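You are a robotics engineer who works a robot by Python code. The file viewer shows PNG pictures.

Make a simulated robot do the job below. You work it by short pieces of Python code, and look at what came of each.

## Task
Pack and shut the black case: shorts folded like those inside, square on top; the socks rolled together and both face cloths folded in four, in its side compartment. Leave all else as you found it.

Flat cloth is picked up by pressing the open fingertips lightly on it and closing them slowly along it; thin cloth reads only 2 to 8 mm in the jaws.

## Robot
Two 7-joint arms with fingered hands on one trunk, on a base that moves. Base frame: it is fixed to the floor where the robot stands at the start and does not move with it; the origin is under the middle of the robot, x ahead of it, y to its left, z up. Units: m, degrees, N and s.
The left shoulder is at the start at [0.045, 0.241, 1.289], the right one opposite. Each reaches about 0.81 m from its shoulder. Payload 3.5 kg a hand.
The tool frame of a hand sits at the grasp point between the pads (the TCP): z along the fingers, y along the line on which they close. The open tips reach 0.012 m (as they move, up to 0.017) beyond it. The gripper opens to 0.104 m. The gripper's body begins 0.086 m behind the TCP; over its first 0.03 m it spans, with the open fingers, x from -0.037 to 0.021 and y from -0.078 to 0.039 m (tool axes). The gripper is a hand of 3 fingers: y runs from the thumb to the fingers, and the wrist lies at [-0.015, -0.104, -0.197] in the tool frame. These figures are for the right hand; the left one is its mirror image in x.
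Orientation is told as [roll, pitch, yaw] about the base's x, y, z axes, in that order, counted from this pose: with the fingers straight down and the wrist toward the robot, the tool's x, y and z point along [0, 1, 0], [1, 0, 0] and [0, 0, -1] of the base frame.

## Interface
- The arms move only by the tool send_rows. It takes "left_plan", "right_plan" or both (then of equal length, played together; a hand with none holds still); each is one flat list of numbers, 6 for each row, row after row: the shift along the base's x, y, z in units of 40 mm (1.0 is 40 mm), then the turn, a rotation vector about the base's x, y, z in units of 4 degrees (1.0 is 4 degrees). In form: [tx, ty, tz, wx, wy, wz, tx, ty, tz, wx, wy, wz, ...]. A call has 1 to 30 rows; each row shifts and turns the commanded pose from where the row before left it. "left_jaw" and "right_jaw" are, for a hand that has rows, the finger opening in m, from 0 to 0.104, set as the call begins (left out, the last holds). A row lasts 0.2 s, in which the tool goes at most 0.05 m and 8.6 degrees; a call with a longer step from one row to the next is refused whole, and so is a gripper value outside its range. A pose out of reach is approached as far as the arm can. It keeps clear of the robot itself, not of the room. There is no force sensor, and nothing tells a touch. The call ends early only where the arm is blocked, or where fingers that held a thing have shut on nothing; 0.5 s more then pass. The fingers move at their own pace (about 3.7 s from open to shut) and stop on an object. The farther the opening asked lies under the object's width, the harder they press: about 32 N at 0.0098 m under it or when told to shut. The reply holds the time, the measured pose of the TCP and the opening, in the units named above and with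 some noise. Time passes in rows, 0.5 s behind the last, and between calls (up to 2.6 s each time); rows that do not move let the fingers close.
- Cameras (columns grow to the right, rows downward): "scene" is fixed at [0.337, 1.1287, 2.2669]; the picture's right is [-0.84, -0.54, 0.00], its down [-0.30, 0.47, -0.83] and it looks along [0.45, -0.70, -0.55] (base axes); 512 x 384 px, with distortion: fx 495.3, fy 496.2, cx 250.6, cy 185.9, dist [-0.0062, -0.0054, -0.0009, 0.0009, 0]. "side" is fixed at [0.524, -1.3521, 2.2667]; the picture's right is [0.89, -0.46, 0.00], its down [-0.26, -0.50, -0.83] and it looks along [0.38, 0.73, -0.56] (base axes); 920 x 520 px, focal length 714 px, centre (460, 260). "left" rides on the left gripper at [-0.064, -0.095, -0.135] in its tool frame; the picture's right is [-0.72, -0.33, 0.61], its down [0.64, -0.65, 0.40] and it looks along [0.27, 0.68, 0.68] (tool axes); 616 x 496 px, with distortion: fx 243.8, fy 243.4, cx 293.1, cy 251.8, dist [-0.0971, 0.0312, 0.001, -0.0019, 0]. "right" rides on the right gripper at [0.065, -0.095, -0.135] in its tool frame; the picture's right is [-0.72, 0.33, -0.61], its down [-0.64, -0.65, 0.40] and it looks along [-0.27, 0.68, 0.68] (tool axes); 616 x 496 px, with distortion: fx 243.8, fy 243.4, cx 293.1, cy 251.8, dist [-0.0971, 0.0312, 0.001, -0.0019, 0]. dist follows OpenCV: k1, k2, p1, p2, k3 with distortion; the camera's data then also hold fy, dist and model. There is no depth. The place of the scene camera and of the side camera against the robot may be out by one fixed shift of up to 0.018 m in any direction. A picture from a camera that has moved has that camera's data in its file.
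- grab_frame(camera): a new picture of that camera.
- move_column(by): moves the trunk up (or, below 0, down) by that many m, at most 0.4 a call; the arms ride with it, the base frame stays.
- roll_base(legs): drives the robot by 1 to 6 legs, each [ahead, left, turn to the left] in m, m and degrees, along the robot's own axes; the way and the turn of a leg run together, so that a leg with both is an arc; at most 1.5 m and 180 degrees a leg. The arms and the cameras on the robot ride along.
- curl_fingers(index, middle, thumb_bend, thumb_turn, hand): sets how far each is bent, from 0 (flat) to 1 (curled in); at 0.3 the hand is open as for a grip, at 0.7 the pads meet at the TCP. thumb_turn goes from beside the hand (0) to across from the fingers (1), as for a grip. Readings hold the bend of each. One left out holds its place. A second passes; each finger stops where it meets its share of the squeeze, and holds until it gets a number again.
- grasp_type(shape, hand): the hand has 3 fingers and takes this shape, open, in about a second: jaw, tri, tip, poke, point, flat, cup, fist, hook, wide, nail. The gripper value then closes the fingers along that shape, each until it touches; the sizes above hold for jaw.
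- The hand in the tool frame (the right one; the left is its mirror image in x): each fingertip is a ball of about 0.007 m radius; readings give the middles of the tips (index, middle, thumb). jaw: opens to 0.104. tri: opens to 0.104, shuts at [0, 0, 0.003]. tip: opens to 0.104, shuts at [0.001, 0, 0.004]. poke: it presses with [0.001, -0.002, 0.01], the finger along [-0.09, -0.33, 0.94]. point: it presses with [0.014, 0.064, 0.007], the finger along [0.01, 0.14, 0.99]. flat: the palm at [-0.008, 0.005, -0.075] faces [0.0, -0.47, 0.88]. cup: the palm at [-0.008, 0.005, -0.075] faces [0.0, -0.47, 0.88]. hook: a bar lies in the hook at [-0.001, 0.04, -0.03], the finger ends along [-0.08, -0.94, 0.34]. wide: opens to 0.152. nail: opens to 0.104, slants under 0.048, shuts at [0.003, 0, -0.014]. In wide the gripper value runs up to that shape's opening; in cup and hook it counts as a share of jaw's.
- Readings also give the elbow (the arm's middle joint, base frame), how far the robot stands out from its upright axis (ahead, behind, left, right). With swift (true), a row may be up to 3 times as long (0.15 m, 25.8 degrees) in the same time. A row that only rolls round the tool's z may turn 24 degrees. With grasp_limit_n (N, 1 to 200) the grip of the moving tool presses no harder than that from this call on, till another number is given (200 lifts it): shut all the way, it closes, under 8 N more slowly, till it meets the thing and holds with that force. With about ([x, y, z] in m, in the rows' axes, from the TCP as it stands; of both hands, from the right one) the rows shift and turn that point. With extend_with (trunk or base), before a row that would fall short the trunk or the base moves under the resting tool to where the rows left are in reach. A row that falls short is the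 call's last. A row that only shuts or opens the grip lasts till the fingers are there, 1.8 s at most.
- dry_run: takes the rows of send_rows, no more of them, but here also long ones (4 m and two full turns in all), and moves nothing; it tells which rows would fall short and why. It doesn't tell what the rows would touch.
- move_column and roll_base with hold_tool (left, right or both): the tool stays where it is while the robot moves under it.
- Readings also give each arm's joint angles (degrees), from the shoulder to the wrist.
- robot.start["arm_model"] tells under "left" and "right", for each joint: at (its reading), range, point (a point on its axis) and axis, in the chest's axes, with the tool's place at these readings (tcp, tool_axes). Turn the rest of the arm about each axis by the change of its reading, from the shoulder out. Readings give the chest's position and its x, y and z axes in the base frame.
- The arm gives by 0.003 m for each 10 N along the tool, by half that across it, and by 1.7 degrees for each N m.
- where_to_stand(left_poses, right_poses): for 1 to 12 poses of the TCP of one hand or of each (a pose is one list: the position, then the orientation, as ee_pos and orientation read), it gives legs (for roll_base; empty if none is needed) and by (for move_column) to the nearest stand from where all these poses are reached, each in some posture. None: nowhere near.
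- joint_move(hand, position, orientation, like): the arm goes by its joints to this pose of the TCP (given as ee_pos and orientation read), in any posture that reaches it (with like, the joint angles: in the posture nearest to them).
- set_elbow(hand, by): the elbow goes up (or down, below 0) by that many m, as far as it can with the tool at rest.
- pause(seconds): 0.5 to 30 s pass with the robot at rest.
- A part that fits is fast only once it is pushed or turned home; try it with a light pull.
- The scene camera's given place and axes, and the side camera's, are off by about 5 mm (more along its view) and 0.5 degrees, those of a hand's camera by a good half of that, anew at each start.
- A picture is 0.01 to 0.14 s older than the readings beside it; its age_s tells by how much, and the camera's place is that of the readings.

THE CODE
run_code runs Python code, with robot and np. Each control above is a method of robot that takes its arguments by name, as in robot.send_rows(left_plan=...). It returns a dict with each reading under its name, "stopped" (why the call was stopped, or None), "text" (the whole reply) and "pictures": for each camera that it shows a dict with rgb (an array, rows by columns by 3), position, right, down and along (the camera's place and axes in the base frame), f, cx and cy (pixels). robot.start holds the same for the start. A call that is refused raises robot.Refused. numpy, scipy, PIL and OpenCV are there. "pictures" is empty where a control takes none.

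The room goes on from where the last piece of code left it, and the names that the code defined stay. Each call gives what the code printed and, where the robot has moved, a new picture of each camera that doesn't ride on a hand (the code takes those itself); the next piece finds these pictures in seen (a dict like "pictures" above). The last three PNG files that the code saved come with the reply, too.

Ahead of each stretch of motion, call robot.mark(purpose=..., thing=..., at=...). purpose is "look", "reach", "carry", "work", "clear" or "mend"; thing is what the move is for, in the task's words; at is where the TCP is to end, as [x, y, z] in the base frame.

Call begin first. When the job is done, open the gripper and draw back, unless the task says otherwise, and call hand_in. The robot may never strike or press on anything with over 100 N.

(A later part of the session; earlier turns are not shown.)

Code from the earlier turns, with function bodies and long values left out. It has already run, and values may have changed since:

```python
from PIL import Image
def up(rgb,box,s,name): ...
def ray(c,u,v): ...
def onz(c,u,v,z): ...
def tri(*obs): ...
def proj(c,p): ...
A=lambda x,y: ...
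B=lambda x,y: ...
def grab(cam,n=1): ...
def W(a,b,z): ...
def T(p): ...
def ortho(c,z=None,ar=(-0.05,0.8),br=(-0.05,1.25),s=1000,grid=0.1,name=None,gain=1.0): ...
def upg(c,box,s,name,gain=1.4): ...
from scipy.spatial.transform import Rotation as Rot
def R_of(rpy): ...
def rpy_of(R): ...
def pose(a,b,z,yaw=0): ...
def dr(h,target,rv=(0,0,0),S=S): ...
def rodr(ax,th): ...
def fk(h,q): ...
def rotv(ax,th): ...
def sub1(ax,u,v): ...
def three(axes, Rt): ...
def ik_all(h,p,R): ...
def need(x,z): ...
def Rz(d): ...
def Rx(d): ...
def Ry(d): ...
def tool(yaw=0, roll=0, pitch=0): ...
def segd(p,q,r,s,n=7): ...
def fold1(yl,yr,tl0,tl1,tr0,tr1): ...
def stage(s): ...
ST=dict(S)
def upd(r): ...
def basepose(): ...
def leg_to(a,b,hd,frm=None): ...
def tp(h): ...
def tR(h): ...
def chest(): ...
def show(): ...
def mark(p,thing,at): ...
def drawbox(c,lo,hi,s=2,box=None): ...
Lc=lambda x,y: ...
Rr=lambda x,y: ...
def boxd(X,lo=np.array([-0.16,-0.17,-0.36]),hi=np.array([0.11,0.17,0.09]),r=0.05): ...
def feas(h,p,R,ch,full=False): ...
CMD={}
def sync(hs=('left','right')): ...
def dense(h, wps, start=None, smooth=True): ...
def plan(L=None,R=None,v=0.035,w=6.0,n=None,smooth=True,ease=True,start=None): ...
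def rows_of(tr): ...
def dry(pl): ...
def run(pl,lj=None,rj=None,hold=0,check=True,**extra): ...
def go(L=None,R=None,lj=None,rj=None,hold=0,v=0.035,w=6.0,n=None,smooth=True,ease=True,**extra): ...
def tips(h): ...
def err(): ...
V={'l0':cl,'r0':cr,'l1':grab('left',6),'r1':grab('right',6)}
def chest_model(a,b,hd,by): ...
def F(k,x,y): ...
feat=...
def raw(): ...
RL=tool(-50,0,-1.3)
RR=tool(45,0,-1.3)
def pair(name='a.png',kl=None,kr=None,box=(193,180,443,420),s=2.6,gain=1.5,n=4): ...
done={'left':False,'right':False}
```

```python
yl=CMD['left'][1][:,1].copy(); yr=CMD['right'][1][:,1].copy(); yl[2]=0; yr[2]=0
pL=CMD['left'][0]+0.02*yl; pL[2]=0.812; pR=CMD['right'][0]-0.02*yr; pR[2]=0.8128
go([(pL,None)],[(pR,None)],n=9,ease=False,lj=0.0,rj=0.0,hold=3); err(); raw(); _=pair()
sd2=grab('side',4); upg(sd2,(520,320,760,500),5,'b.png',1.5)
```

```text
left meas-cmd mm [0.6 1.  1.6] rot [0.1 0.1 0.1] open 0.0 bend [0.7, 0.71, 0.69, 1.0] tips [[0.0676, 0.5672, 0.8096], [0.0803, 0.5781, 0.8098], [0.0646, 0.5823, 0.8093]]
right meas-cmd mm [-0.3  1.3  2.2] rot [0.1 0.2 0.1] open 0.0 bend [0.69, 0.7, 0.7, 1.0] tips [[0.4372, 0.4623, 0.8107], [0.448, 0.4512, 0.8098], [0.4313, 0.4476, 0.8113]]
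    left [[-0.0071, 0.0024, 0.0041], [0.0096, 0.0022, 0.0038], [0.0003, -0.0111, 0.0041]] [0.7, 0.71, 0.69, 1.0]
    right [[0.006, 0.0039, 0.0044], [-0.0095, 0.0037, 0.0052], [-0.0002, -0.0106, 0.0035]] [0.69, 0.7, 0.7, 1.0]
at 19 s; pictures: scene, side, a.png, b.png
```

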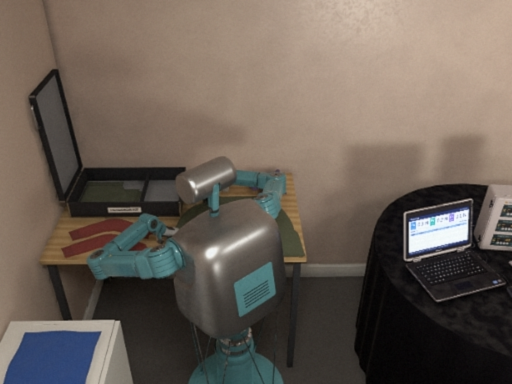

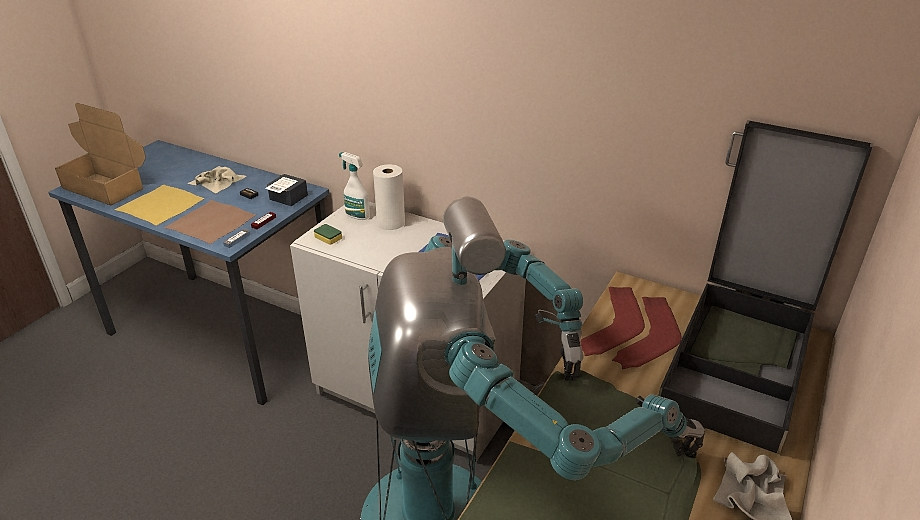

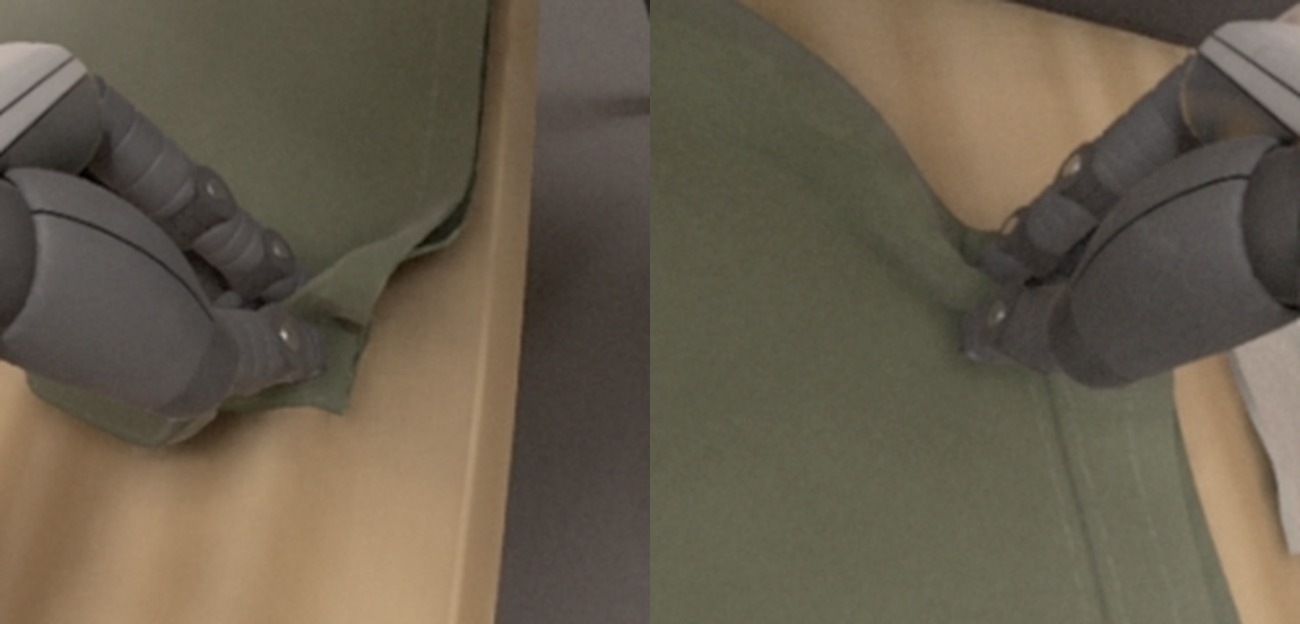

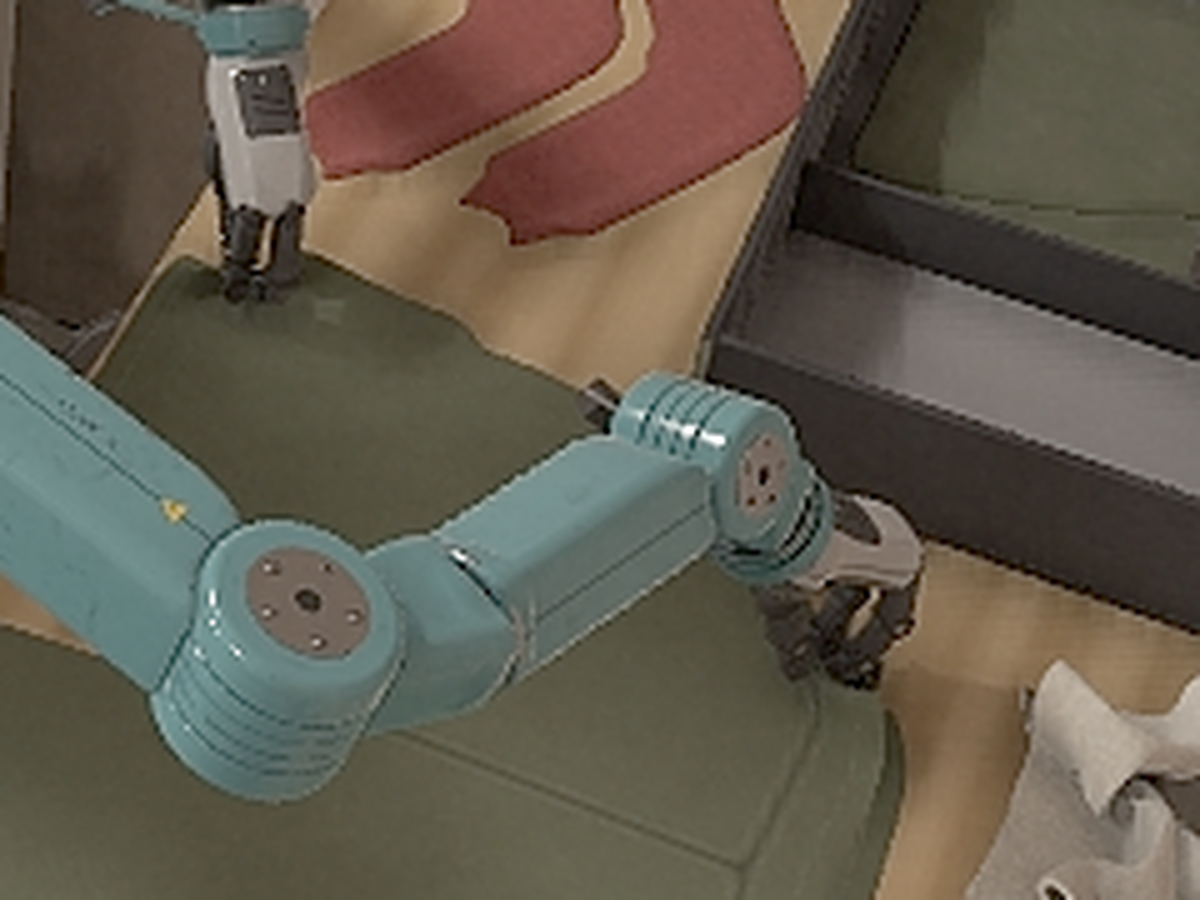

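```python
ZT=0.800; CB=0.315
for b,hd in ((0.0,40),(-0.04,40),(0.0,33),(-0.04,35)):
    ch=chest_model(-0.265,b,hd,-0.17)
    print(b,hd,[ (int(f),round(d,3)) for f,d in (feas('left',[.07,CB-.1,1.04],Rx(10)@tool(-55),ch),feas('right',[.438,CB-.1,.895],Rx(15)@tool(45),ch),feas('left',[.07,CB-.25,.83],Rx(25)@tool(-65),ch),feas('right',[.438,CB-.13,.83],Rx(35)@tool(55),ch))])
mark('work','shorts',(0.07,CB-0.25,0.83))
def arc(r,deg,z0=0.814): return CB+r*np.cos(np.radians(deg)), z0+r*np.sin(np.radians(deg))
Lw=[((0.072,*arc(0.254,8)),None),((0.072,*arc(0.25,20)),None)]
Rw=[((0.438,*arc(0.136,10)),None),((0.438,*arc(0.133,24)),None)]
go(Lw,Rw,v=0.018); err(); _=pair(box=(143,130,493,470),s=1.85)
sd2=grab('side',4); upg(sd2,(520,320,760,500),5,'b.png',1.5)
```

```text
0.0 40 [(38, np.float64(0.395)), (58, np.float64(0.466)), (6, np.float64(0.429)), (63, np.float64(0.48))]
-0.04 40 [(39, np.float64(0.4)), (65, np.float64(0.485)), (13, np.float64(0.414)), (67, np.float64(0.492))]
0.0 33 [(30, np.float64(0.367)), (63, np.float64(0.493)), (13, np.float64(0.405)), (64, np.float64(0.502))]
-0.04 35 [(33, np.float64(0.379)), (60, np.float64(0.505)), (18, np.float64(0.396)), (64, np.float64(0.508))]
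left meas-cmd mm [ 0.2  1.3 -0.8] rot [0.  0.1 0. ] open 0.0 bend [0.7, 0.71, 0.69, 1.0] tips [[0.0684, 0.5448, 0.8947], [0.081, 0.5557, 0.8949], [0.0654, 0.5599, 0.8944]]
right meas-cmd mm [-0.7  0.3 -0.4] rot [-0.1  0.4  0.1] open 0.0 bend [0.68, 0.7, 0.7, 1.0] tips [[0.4359, 0.4439, 0.8634], [0.4484, 0.4316, 0.8626], [0.4308, 0.4304, 0.8636]]
at 21 s; pictures: scene, side, a.png, b.png
```

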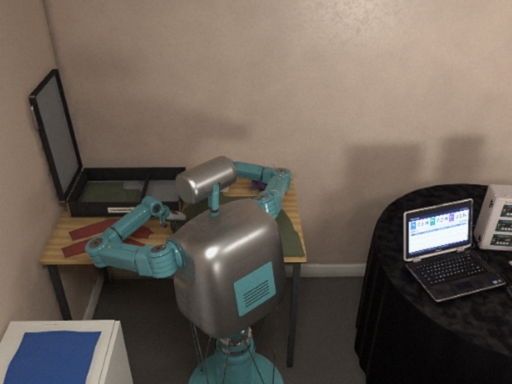

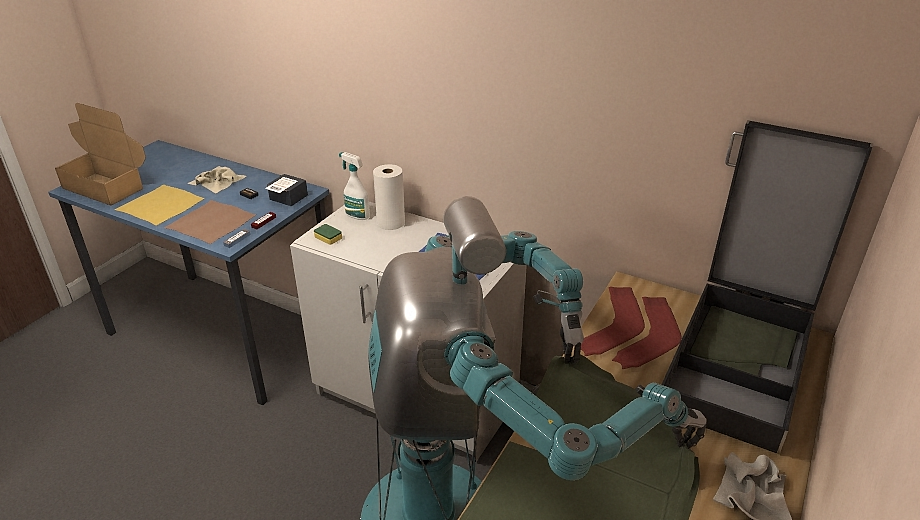

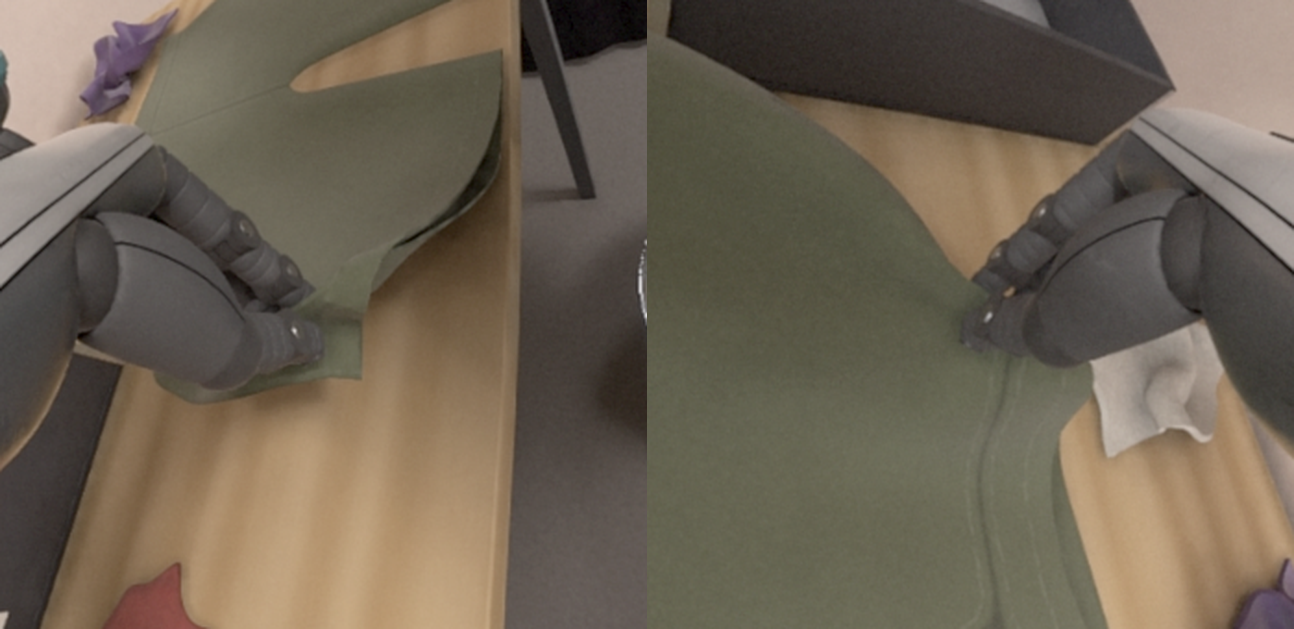

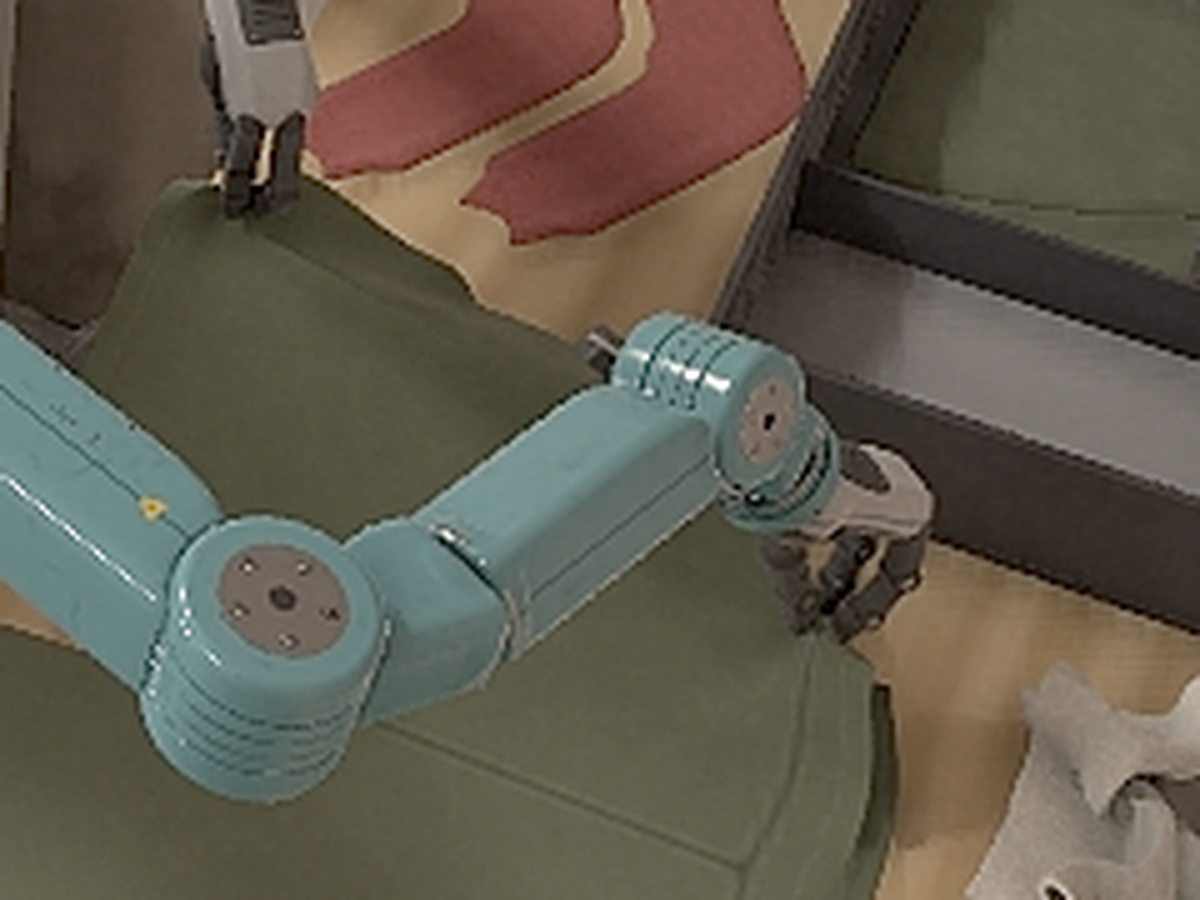

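```python
for deg in (80,90,100,110):
  pl_=[0.072,*arc(0.248,deg)]; pr_=[0.438,*arc(0.128,deg)]
  o=[]
  for b,hd in ((0.307,40.3),(0.15,38),(-0.04,36)):
    ch=chest_model(-0.265,b,hd,-0.17)
    o.append([ (int(f),round(float(d),3)) for f,d in (feas('left',pl_,Rx(10)@tool(-55),ch),feas('right',pr_,Rx(15)@tool(45),ch))])
  print(deg,o)
def fold_wps(degs,tl,tr,yl=-55):
    return [((0.072,*arc(0.248,d)),Rx(t)@tool(yl)) for d,t in zip(degs,tl)],[((0.438,*arc(0.128,d)),Rx(t)@tool(45)) for d,t in zip(degs,tr)]
Lw,Rw=fold_wps([40,60,80,95],[2,5,8,10],[3,7,11,15]); pl=plan(Lw,Rw,v=0.025); print(len(pl['left'][0]),dry(pl))
```

```text
80 [[(15, 0.426), (43, 0.414)], [(37, 0.395), (56, 0.458)], [(40, 0.439), (31, 0.572)]]
90 [[(8, 0.442), (42, 0.413)], [(35, 0.397), (53, 0.45)], [(43, 0.422), (40, 0.557)]]
100 [[(1, 0.46), (43, 0.414)], [(29, 0.4), (51, 0.442)], [(40, 0.405), (46, 0.543)]]
110 [[(-1, 0.478), (43, 0.416)], [(22, 0.405), (49, 0.436)], [(36, 0.391), (51, 0.53)]]
17 every row is in reach
at 21 s; pictures: scene, side
```

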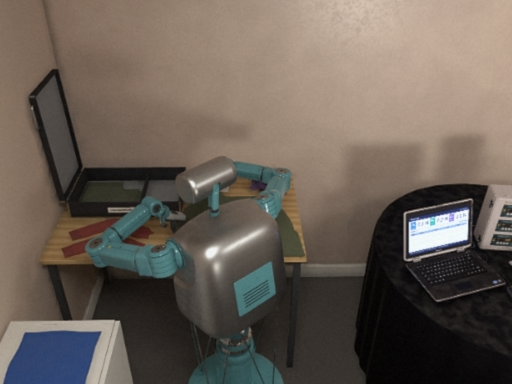

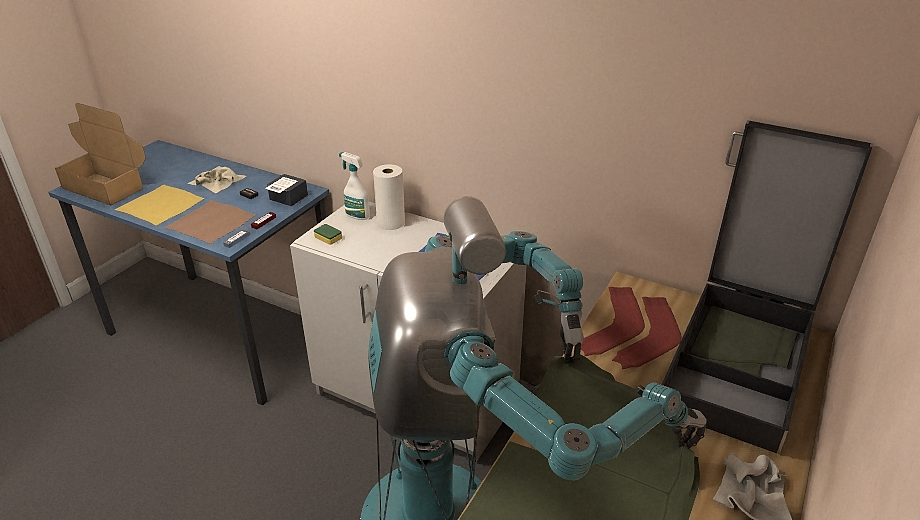

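```python
print('leg foot',T(onz(*F('l2',900,445),0.0)),'round table skirt',T(onz(*F('l2',830,318),0.0)),T(onz(*F('l2',960,282),0.0)),T(onz(*F('l2',1060,220),0.0)))
Lw,Rw=fold_wps([40,58,74,88],[2,5,8,10],[3,7,11,15]); go(Lw,Rw,v=0.025); show()
r=upd(robot.roll_base(legs=[leg_to(-0.268,-0.04,36)],hold_tool='both')); show(); err()
_=pair(box=(0,0,586,496),s=1.15)
```

```text
leg foot [0.0623 0.0273 0.    ] round table skirt [ 0.2075 -0.3764  0.    ] [-0.0757 -0.38    0.    ] [-0.2552 -0.4754  0.    ]
t 24.9 base [-0.263  0.307 40.308] chest [-0.2066  0.3544  1.1199] pitch 11.9 travel [-0.214, 0.54]
left [0.0727 0.3247 1.0606] rpy [  5.4   8.3 -54.5] open 0.0 bend [0.7, 0.71, 0.69, 1.0] q [130.4, -13.5, -80.3, 94.2, 104.7, -64.0, 16.5] elbow [-0.0924  0.636   1.257 ]
right [0.4378 0.3199 0.9416] rpy [ 11.1 -10.4  44. ] open 0.0 bend [0.68, 0.7, 0.7, 1.0] q [81.5, 87.4, -69.8, 101.2, -88.4, 41.5, -168.7] elbow [ 0.1881 -0.0204  1.111 ]
t 32.5 base [-0.268 -0.038 35.908] chest [-0.2109  0.0037  1.1217] pitch 11.8 travel [-0.216, 0.538]
left [0.0713 0.3261 1.0607] rpy [  5.6   8.  -54.7] open 0.0 bend [0.7, 0.71, 0.69, 1.0] q [114.4, 36.2, -78.1, 96.8, 111.7, -79.6, -28.4] elbow [-0.2217  0.484   1.18  ]
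right [0.4365 0.3222 0.9415] rpy [ 11.1 -10.6  44.2] open 0.0 bend [0.68, 0.7, 0.7, 1.0] q [95.4, 13.3, -72.6, 39.6, -110.9, 46.6, -159.3] elbow [ 0.2133 -0.0403  1.093 ]
left meas-cmd mm [-0.7  2.5 -1.1] rot [-0.2  0.  -0.1] open 0.0 bend [0.7, 0.71, 0.69, 1.0] tips [[0.0669, 0.3209, 1.0556], [0.0805, 0.3304, 1.0576], [0.0652, 0.336, 1.0582]]
right meas-cmd mm [-1.5  2.8 -0.4] rot [0.3 0.2 0.3] open 0.0 bend [0.68, 0.7, 0.7, 1.0] tips [[0.4349, 0.3301, 0.9391], [0.4475, 0.3184, 0.9351], [0.4299, 0.317, 0.9361]]
at 33 s; pictures: scene, side, a.png
```

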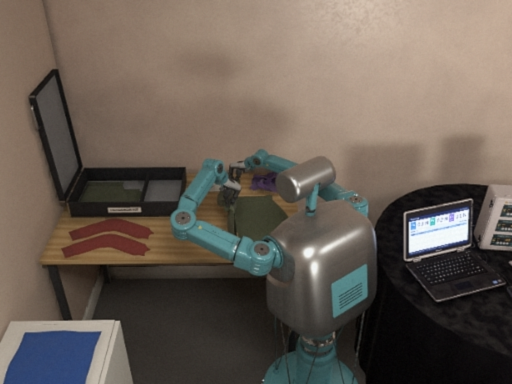

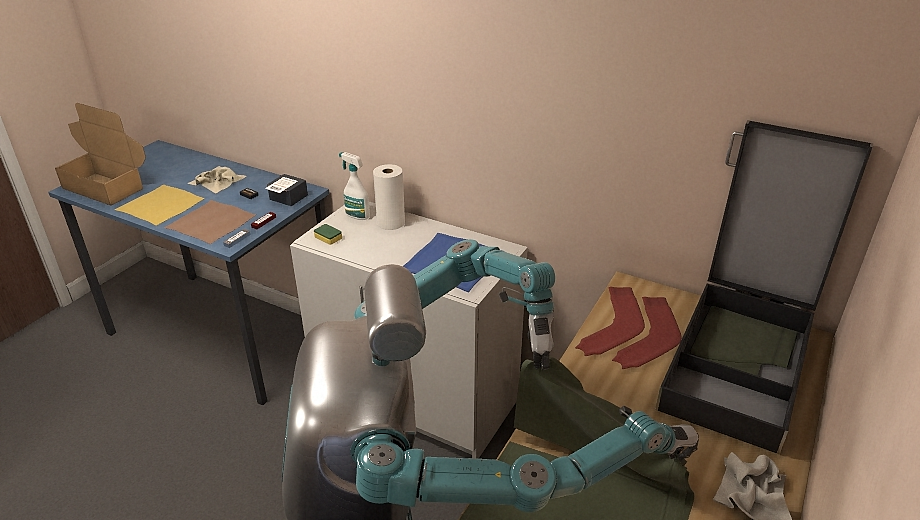

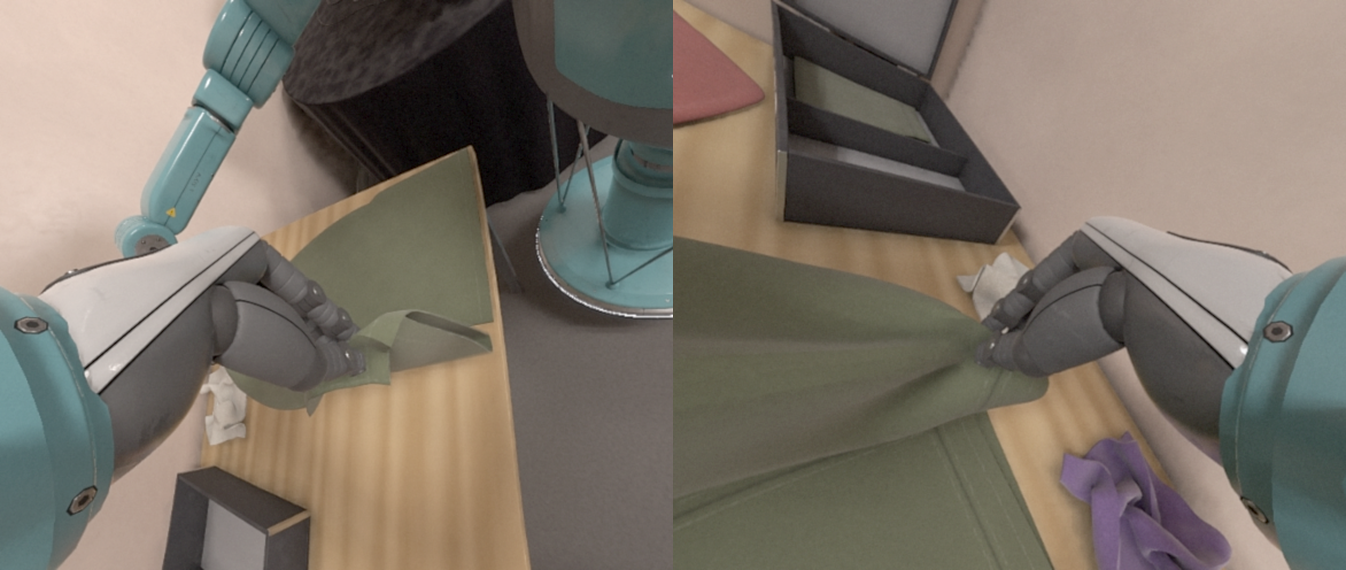

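```python
Lw=[((0.072,*arc(0.248,d)),Rx(t)@tool(y)) for d,t,y in ((110,14,-58),(135,20,-62),(155,26,-65),(171,30,-68))]
Rw=[((0.438,*arc(0.128,d)),Rx(t)@tool(y)) for d,t,y in ((110,20,45),(132,28,45),(150,35,45),(165,40,45))]
pl=plan(Lw,Rw,v=0.025); print(len(pl['left'][0]),dry(pl))
run(pl); show(); err(); a,b=pair(box=(0,0,586,496),s=1.15)
sd2=grab('side',4); upg(sd2,(480,340,760,520),4.5,'b.png',1.5); sc2=grab('scene',8); upg(sc2,(170,150,320,280),7,'c.png',1.5)
```

```text
19 every row is in reach
t 37.0 base [-0.268 -0.038 35.908] chest [-0.2106  0.0036  1.1208] pitch 11.9 travel [-0.216, 0.538]
left [0.071  0.0726 0.8516] rpy [ 11.9  27.5 -65.3] open 0.0 bend [0.7, 0.71, 0.69, 1.0] q [96.8, -8.2, -94.3, 101.7, 73.2, -79.3, 4.0] elbow [-0.0564  0.3235  1.089 ]
right [0.4372 0.1935 0.8465] rpy [ 30.9 -27.2  37.7] open 0.0 bend [0.68, 0.7, 0.7, 1.0] q [71.2, 46.6, -73.6, 74.2, -99.6, 7.8, -160.0] elbow [ 0.2251 -0.2265  1.008 ]
left meas-cmd mm [-1.   2.5 -1.2] rot [-0.2  0.2 -0.2] open 0.0 bend [0.7, 0.71, 0.69, 1.0] tips [[0.0653, 0.0704, 0.8456], [0.0816, 0.0763, 0.8492], [0.0672, 0.0837, 0.8532]]
right meas-cmd mm [-0.8  2.2 -0.6] rot [ 0.3 -0.   0.4] open 0.0 bend [0.68, 0.7, 0.7, 1.0] tips [[0.4356, 0.2017, 0.8477], [0.4482, 0.1928, 0.8391], [0.4306, 0.1911, 0.8394]]
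at 37 s; pictures: scene, side, a.png, b.png, c.png
```

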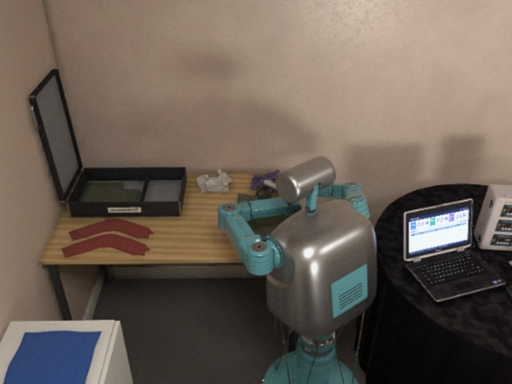

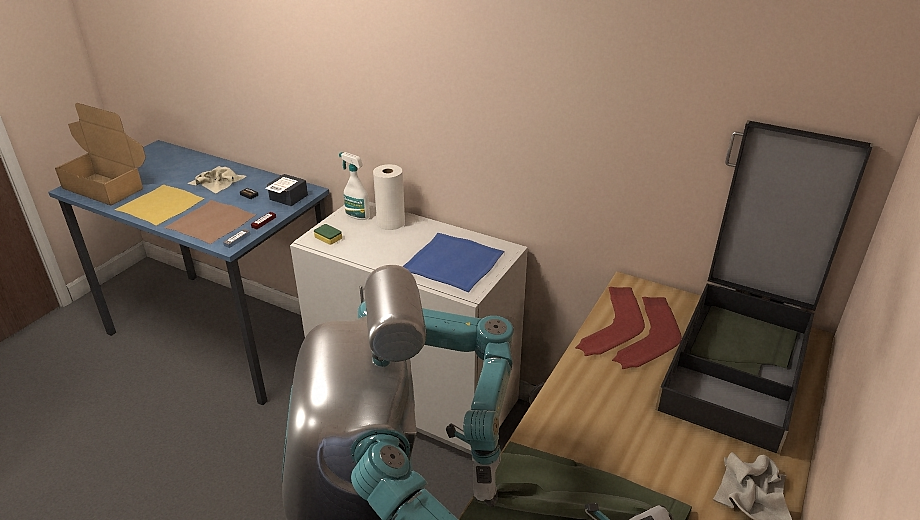

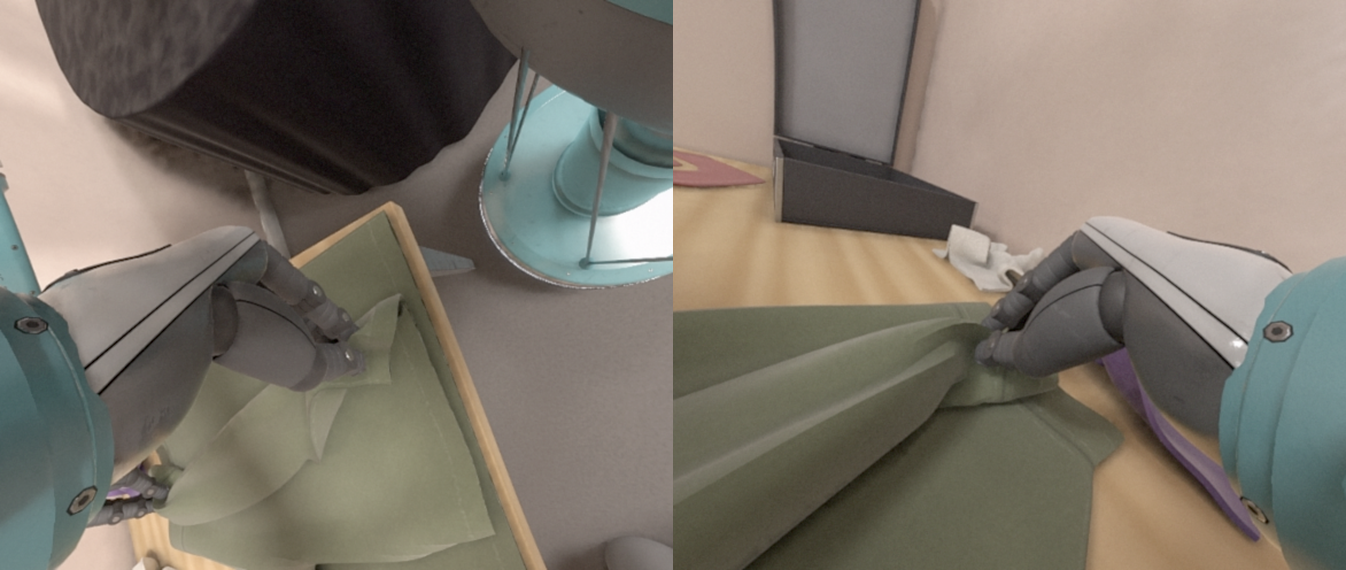

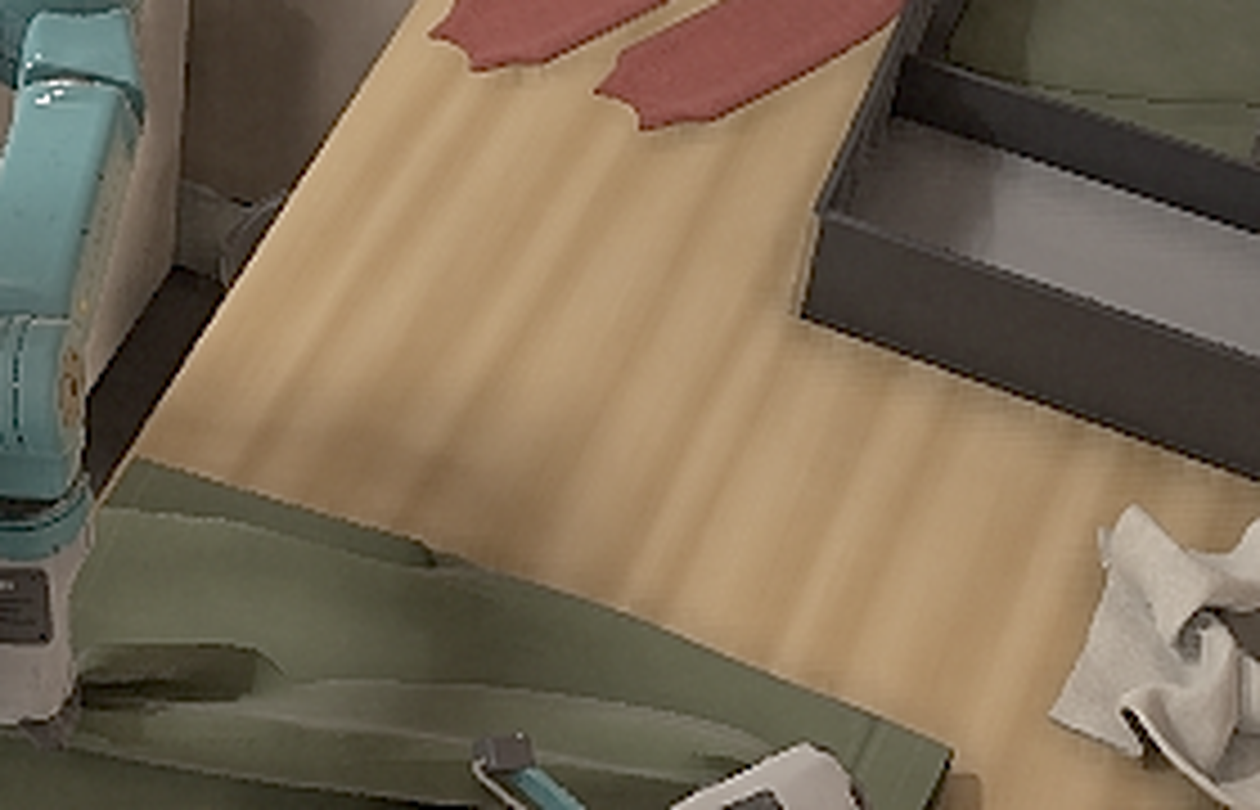

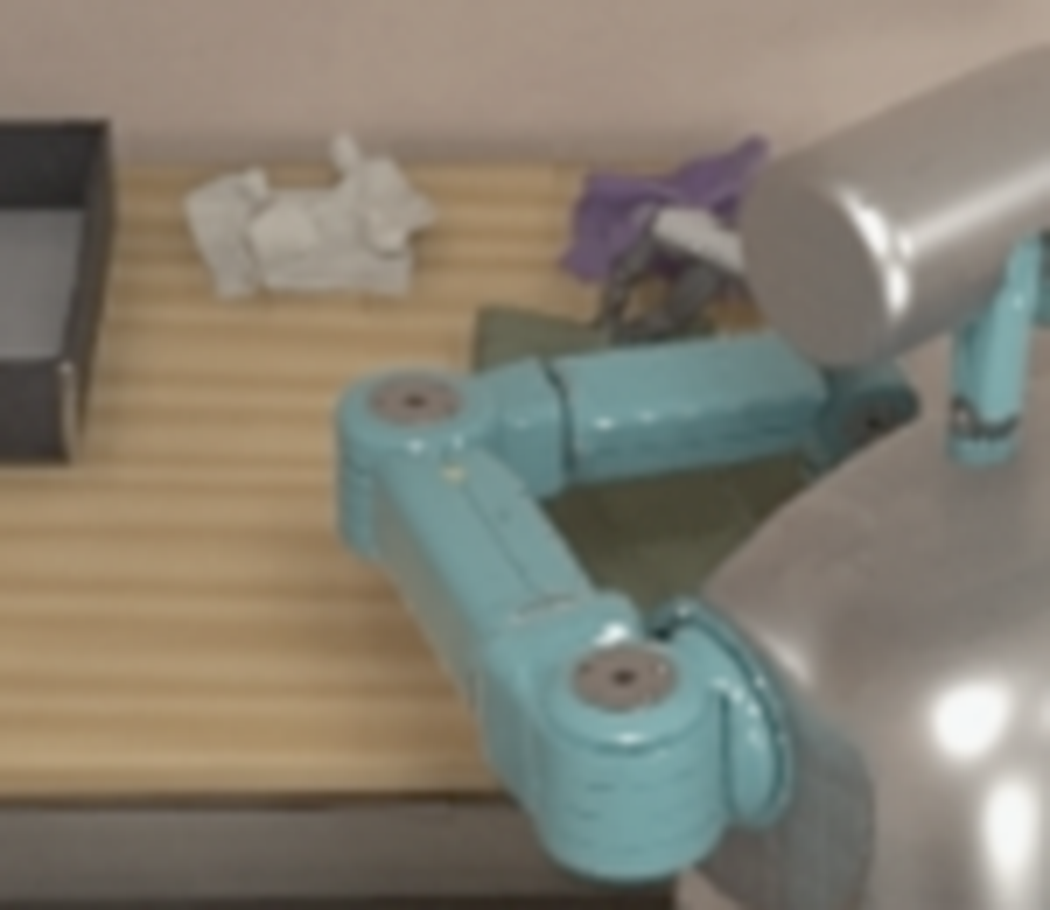

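```python
upg(a,(100,150,520,496),3,'a.png',1.3); ortho(a,z=0.808,ar=(-0.03,0.55),br=(-0.05,0.4),s=1800,grid=0.05,name='b.png',gain=1.4); ortho(sd2,z=0.797,ar=(-0.03,0.55),br=(-0.05,0.4),s=1800,grid=0.05,name='c.png',gain=1.6)
```

```text
at 37 s; pictures: a.png, b.png, c.png
```

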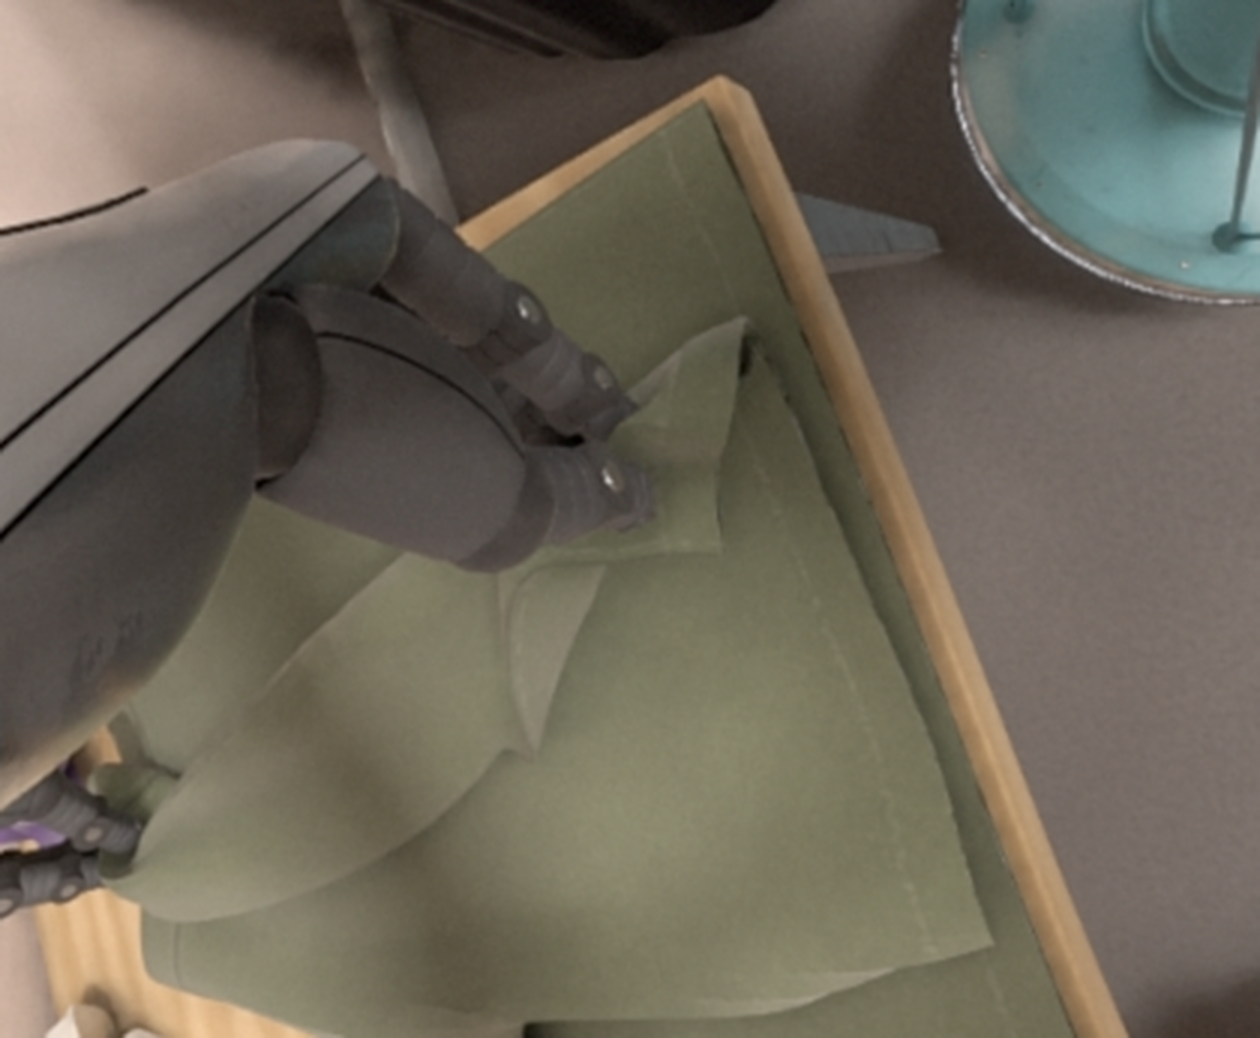

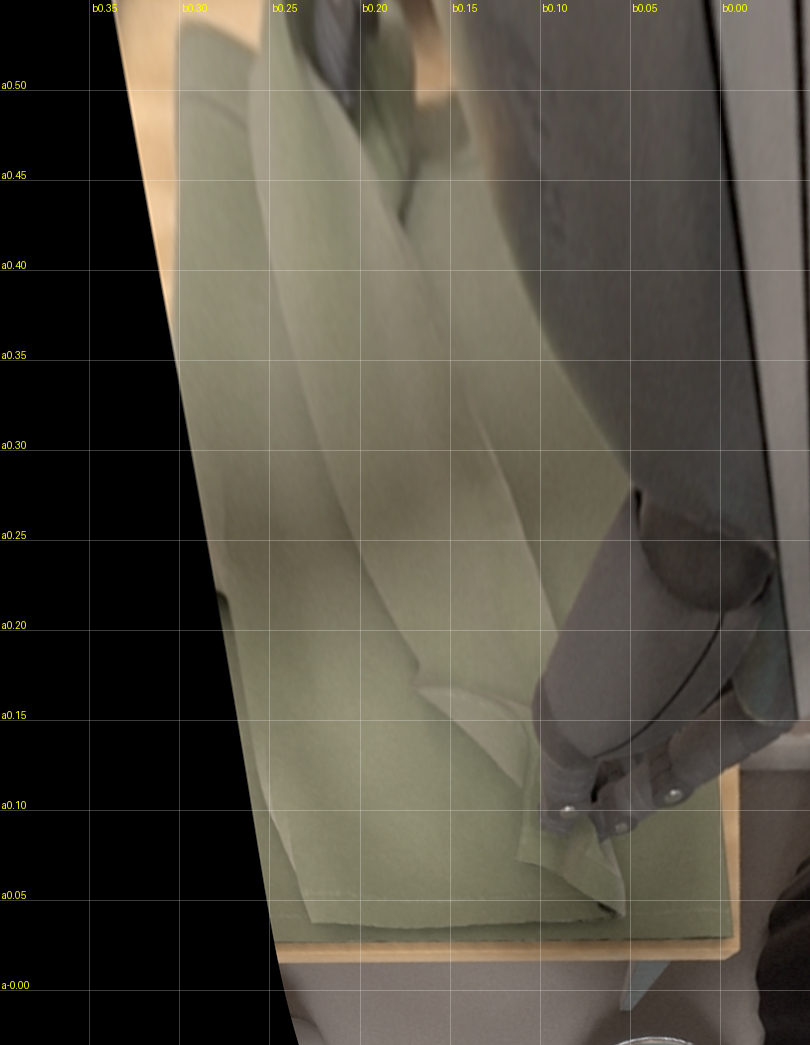

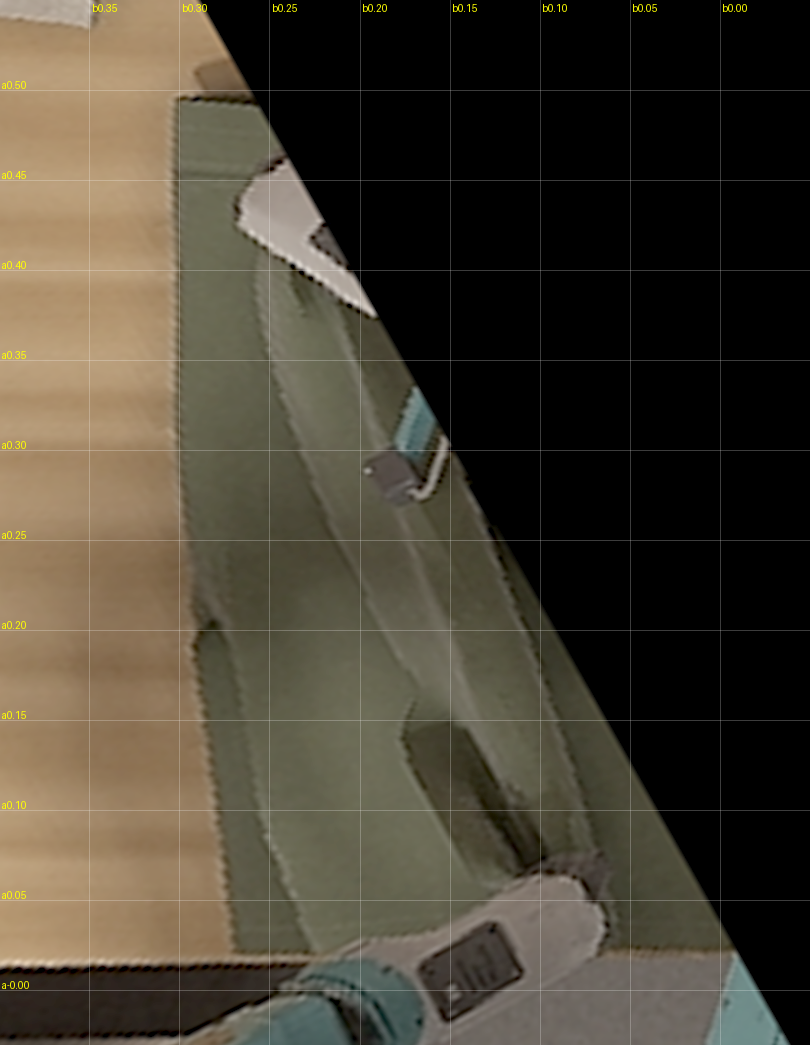

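```python
mark('mend','shorts',(0.07,0.115,0.835))
Lw=[((0.070,0.15,0.965),Rx(30)@tool(-68)),((0.070,0.265,1.045),Rx(25)@tool(-68))]
Rw=[((0.434,0.225,0.885),Rx(38)@tool(45)),((0.432,0.27,0.925),Rx(32)@tool(45))]
go(Lw,Rw,v=0.03); err(); a,b=pair(box=(0,0,586,496),s=1.15)
sd2=grab('side',4); upg(sd2,(480,340,760,520),4.5,'b.png',1.5);ortho(a,z=0.805,ar=(-0.03,0.55),br=(-0.05,0.45),s=1800,grid=0.05,name='c.png',gain=1.4)
```

```text
left meas-cmd mm [-0.7  2.9 -0.9] rot [-0.1  0.1 -0.2] open 0.0 bend [0.7, 0.71, 0.69, 1.0] tips [[0.0636, 0.2652, 1.0383], [0.0795, 0.2709, 1.0415], [0.0655, 0.2791, 1.0448]]
right meas-cmd mm [-1.5  2.4 -0.7] rot [0.3 0.3 0.4] open 0.0 bend [0.68, 0.7, 0.7, 1.0] tips [[0.429, 0.2806, 0.9243], [0.4415, 0.2706, 0.9171], [0.4239, 0.269, 0.9176]]
at 41 s; pictures: scene, side, a.png, b.png, c.png
```

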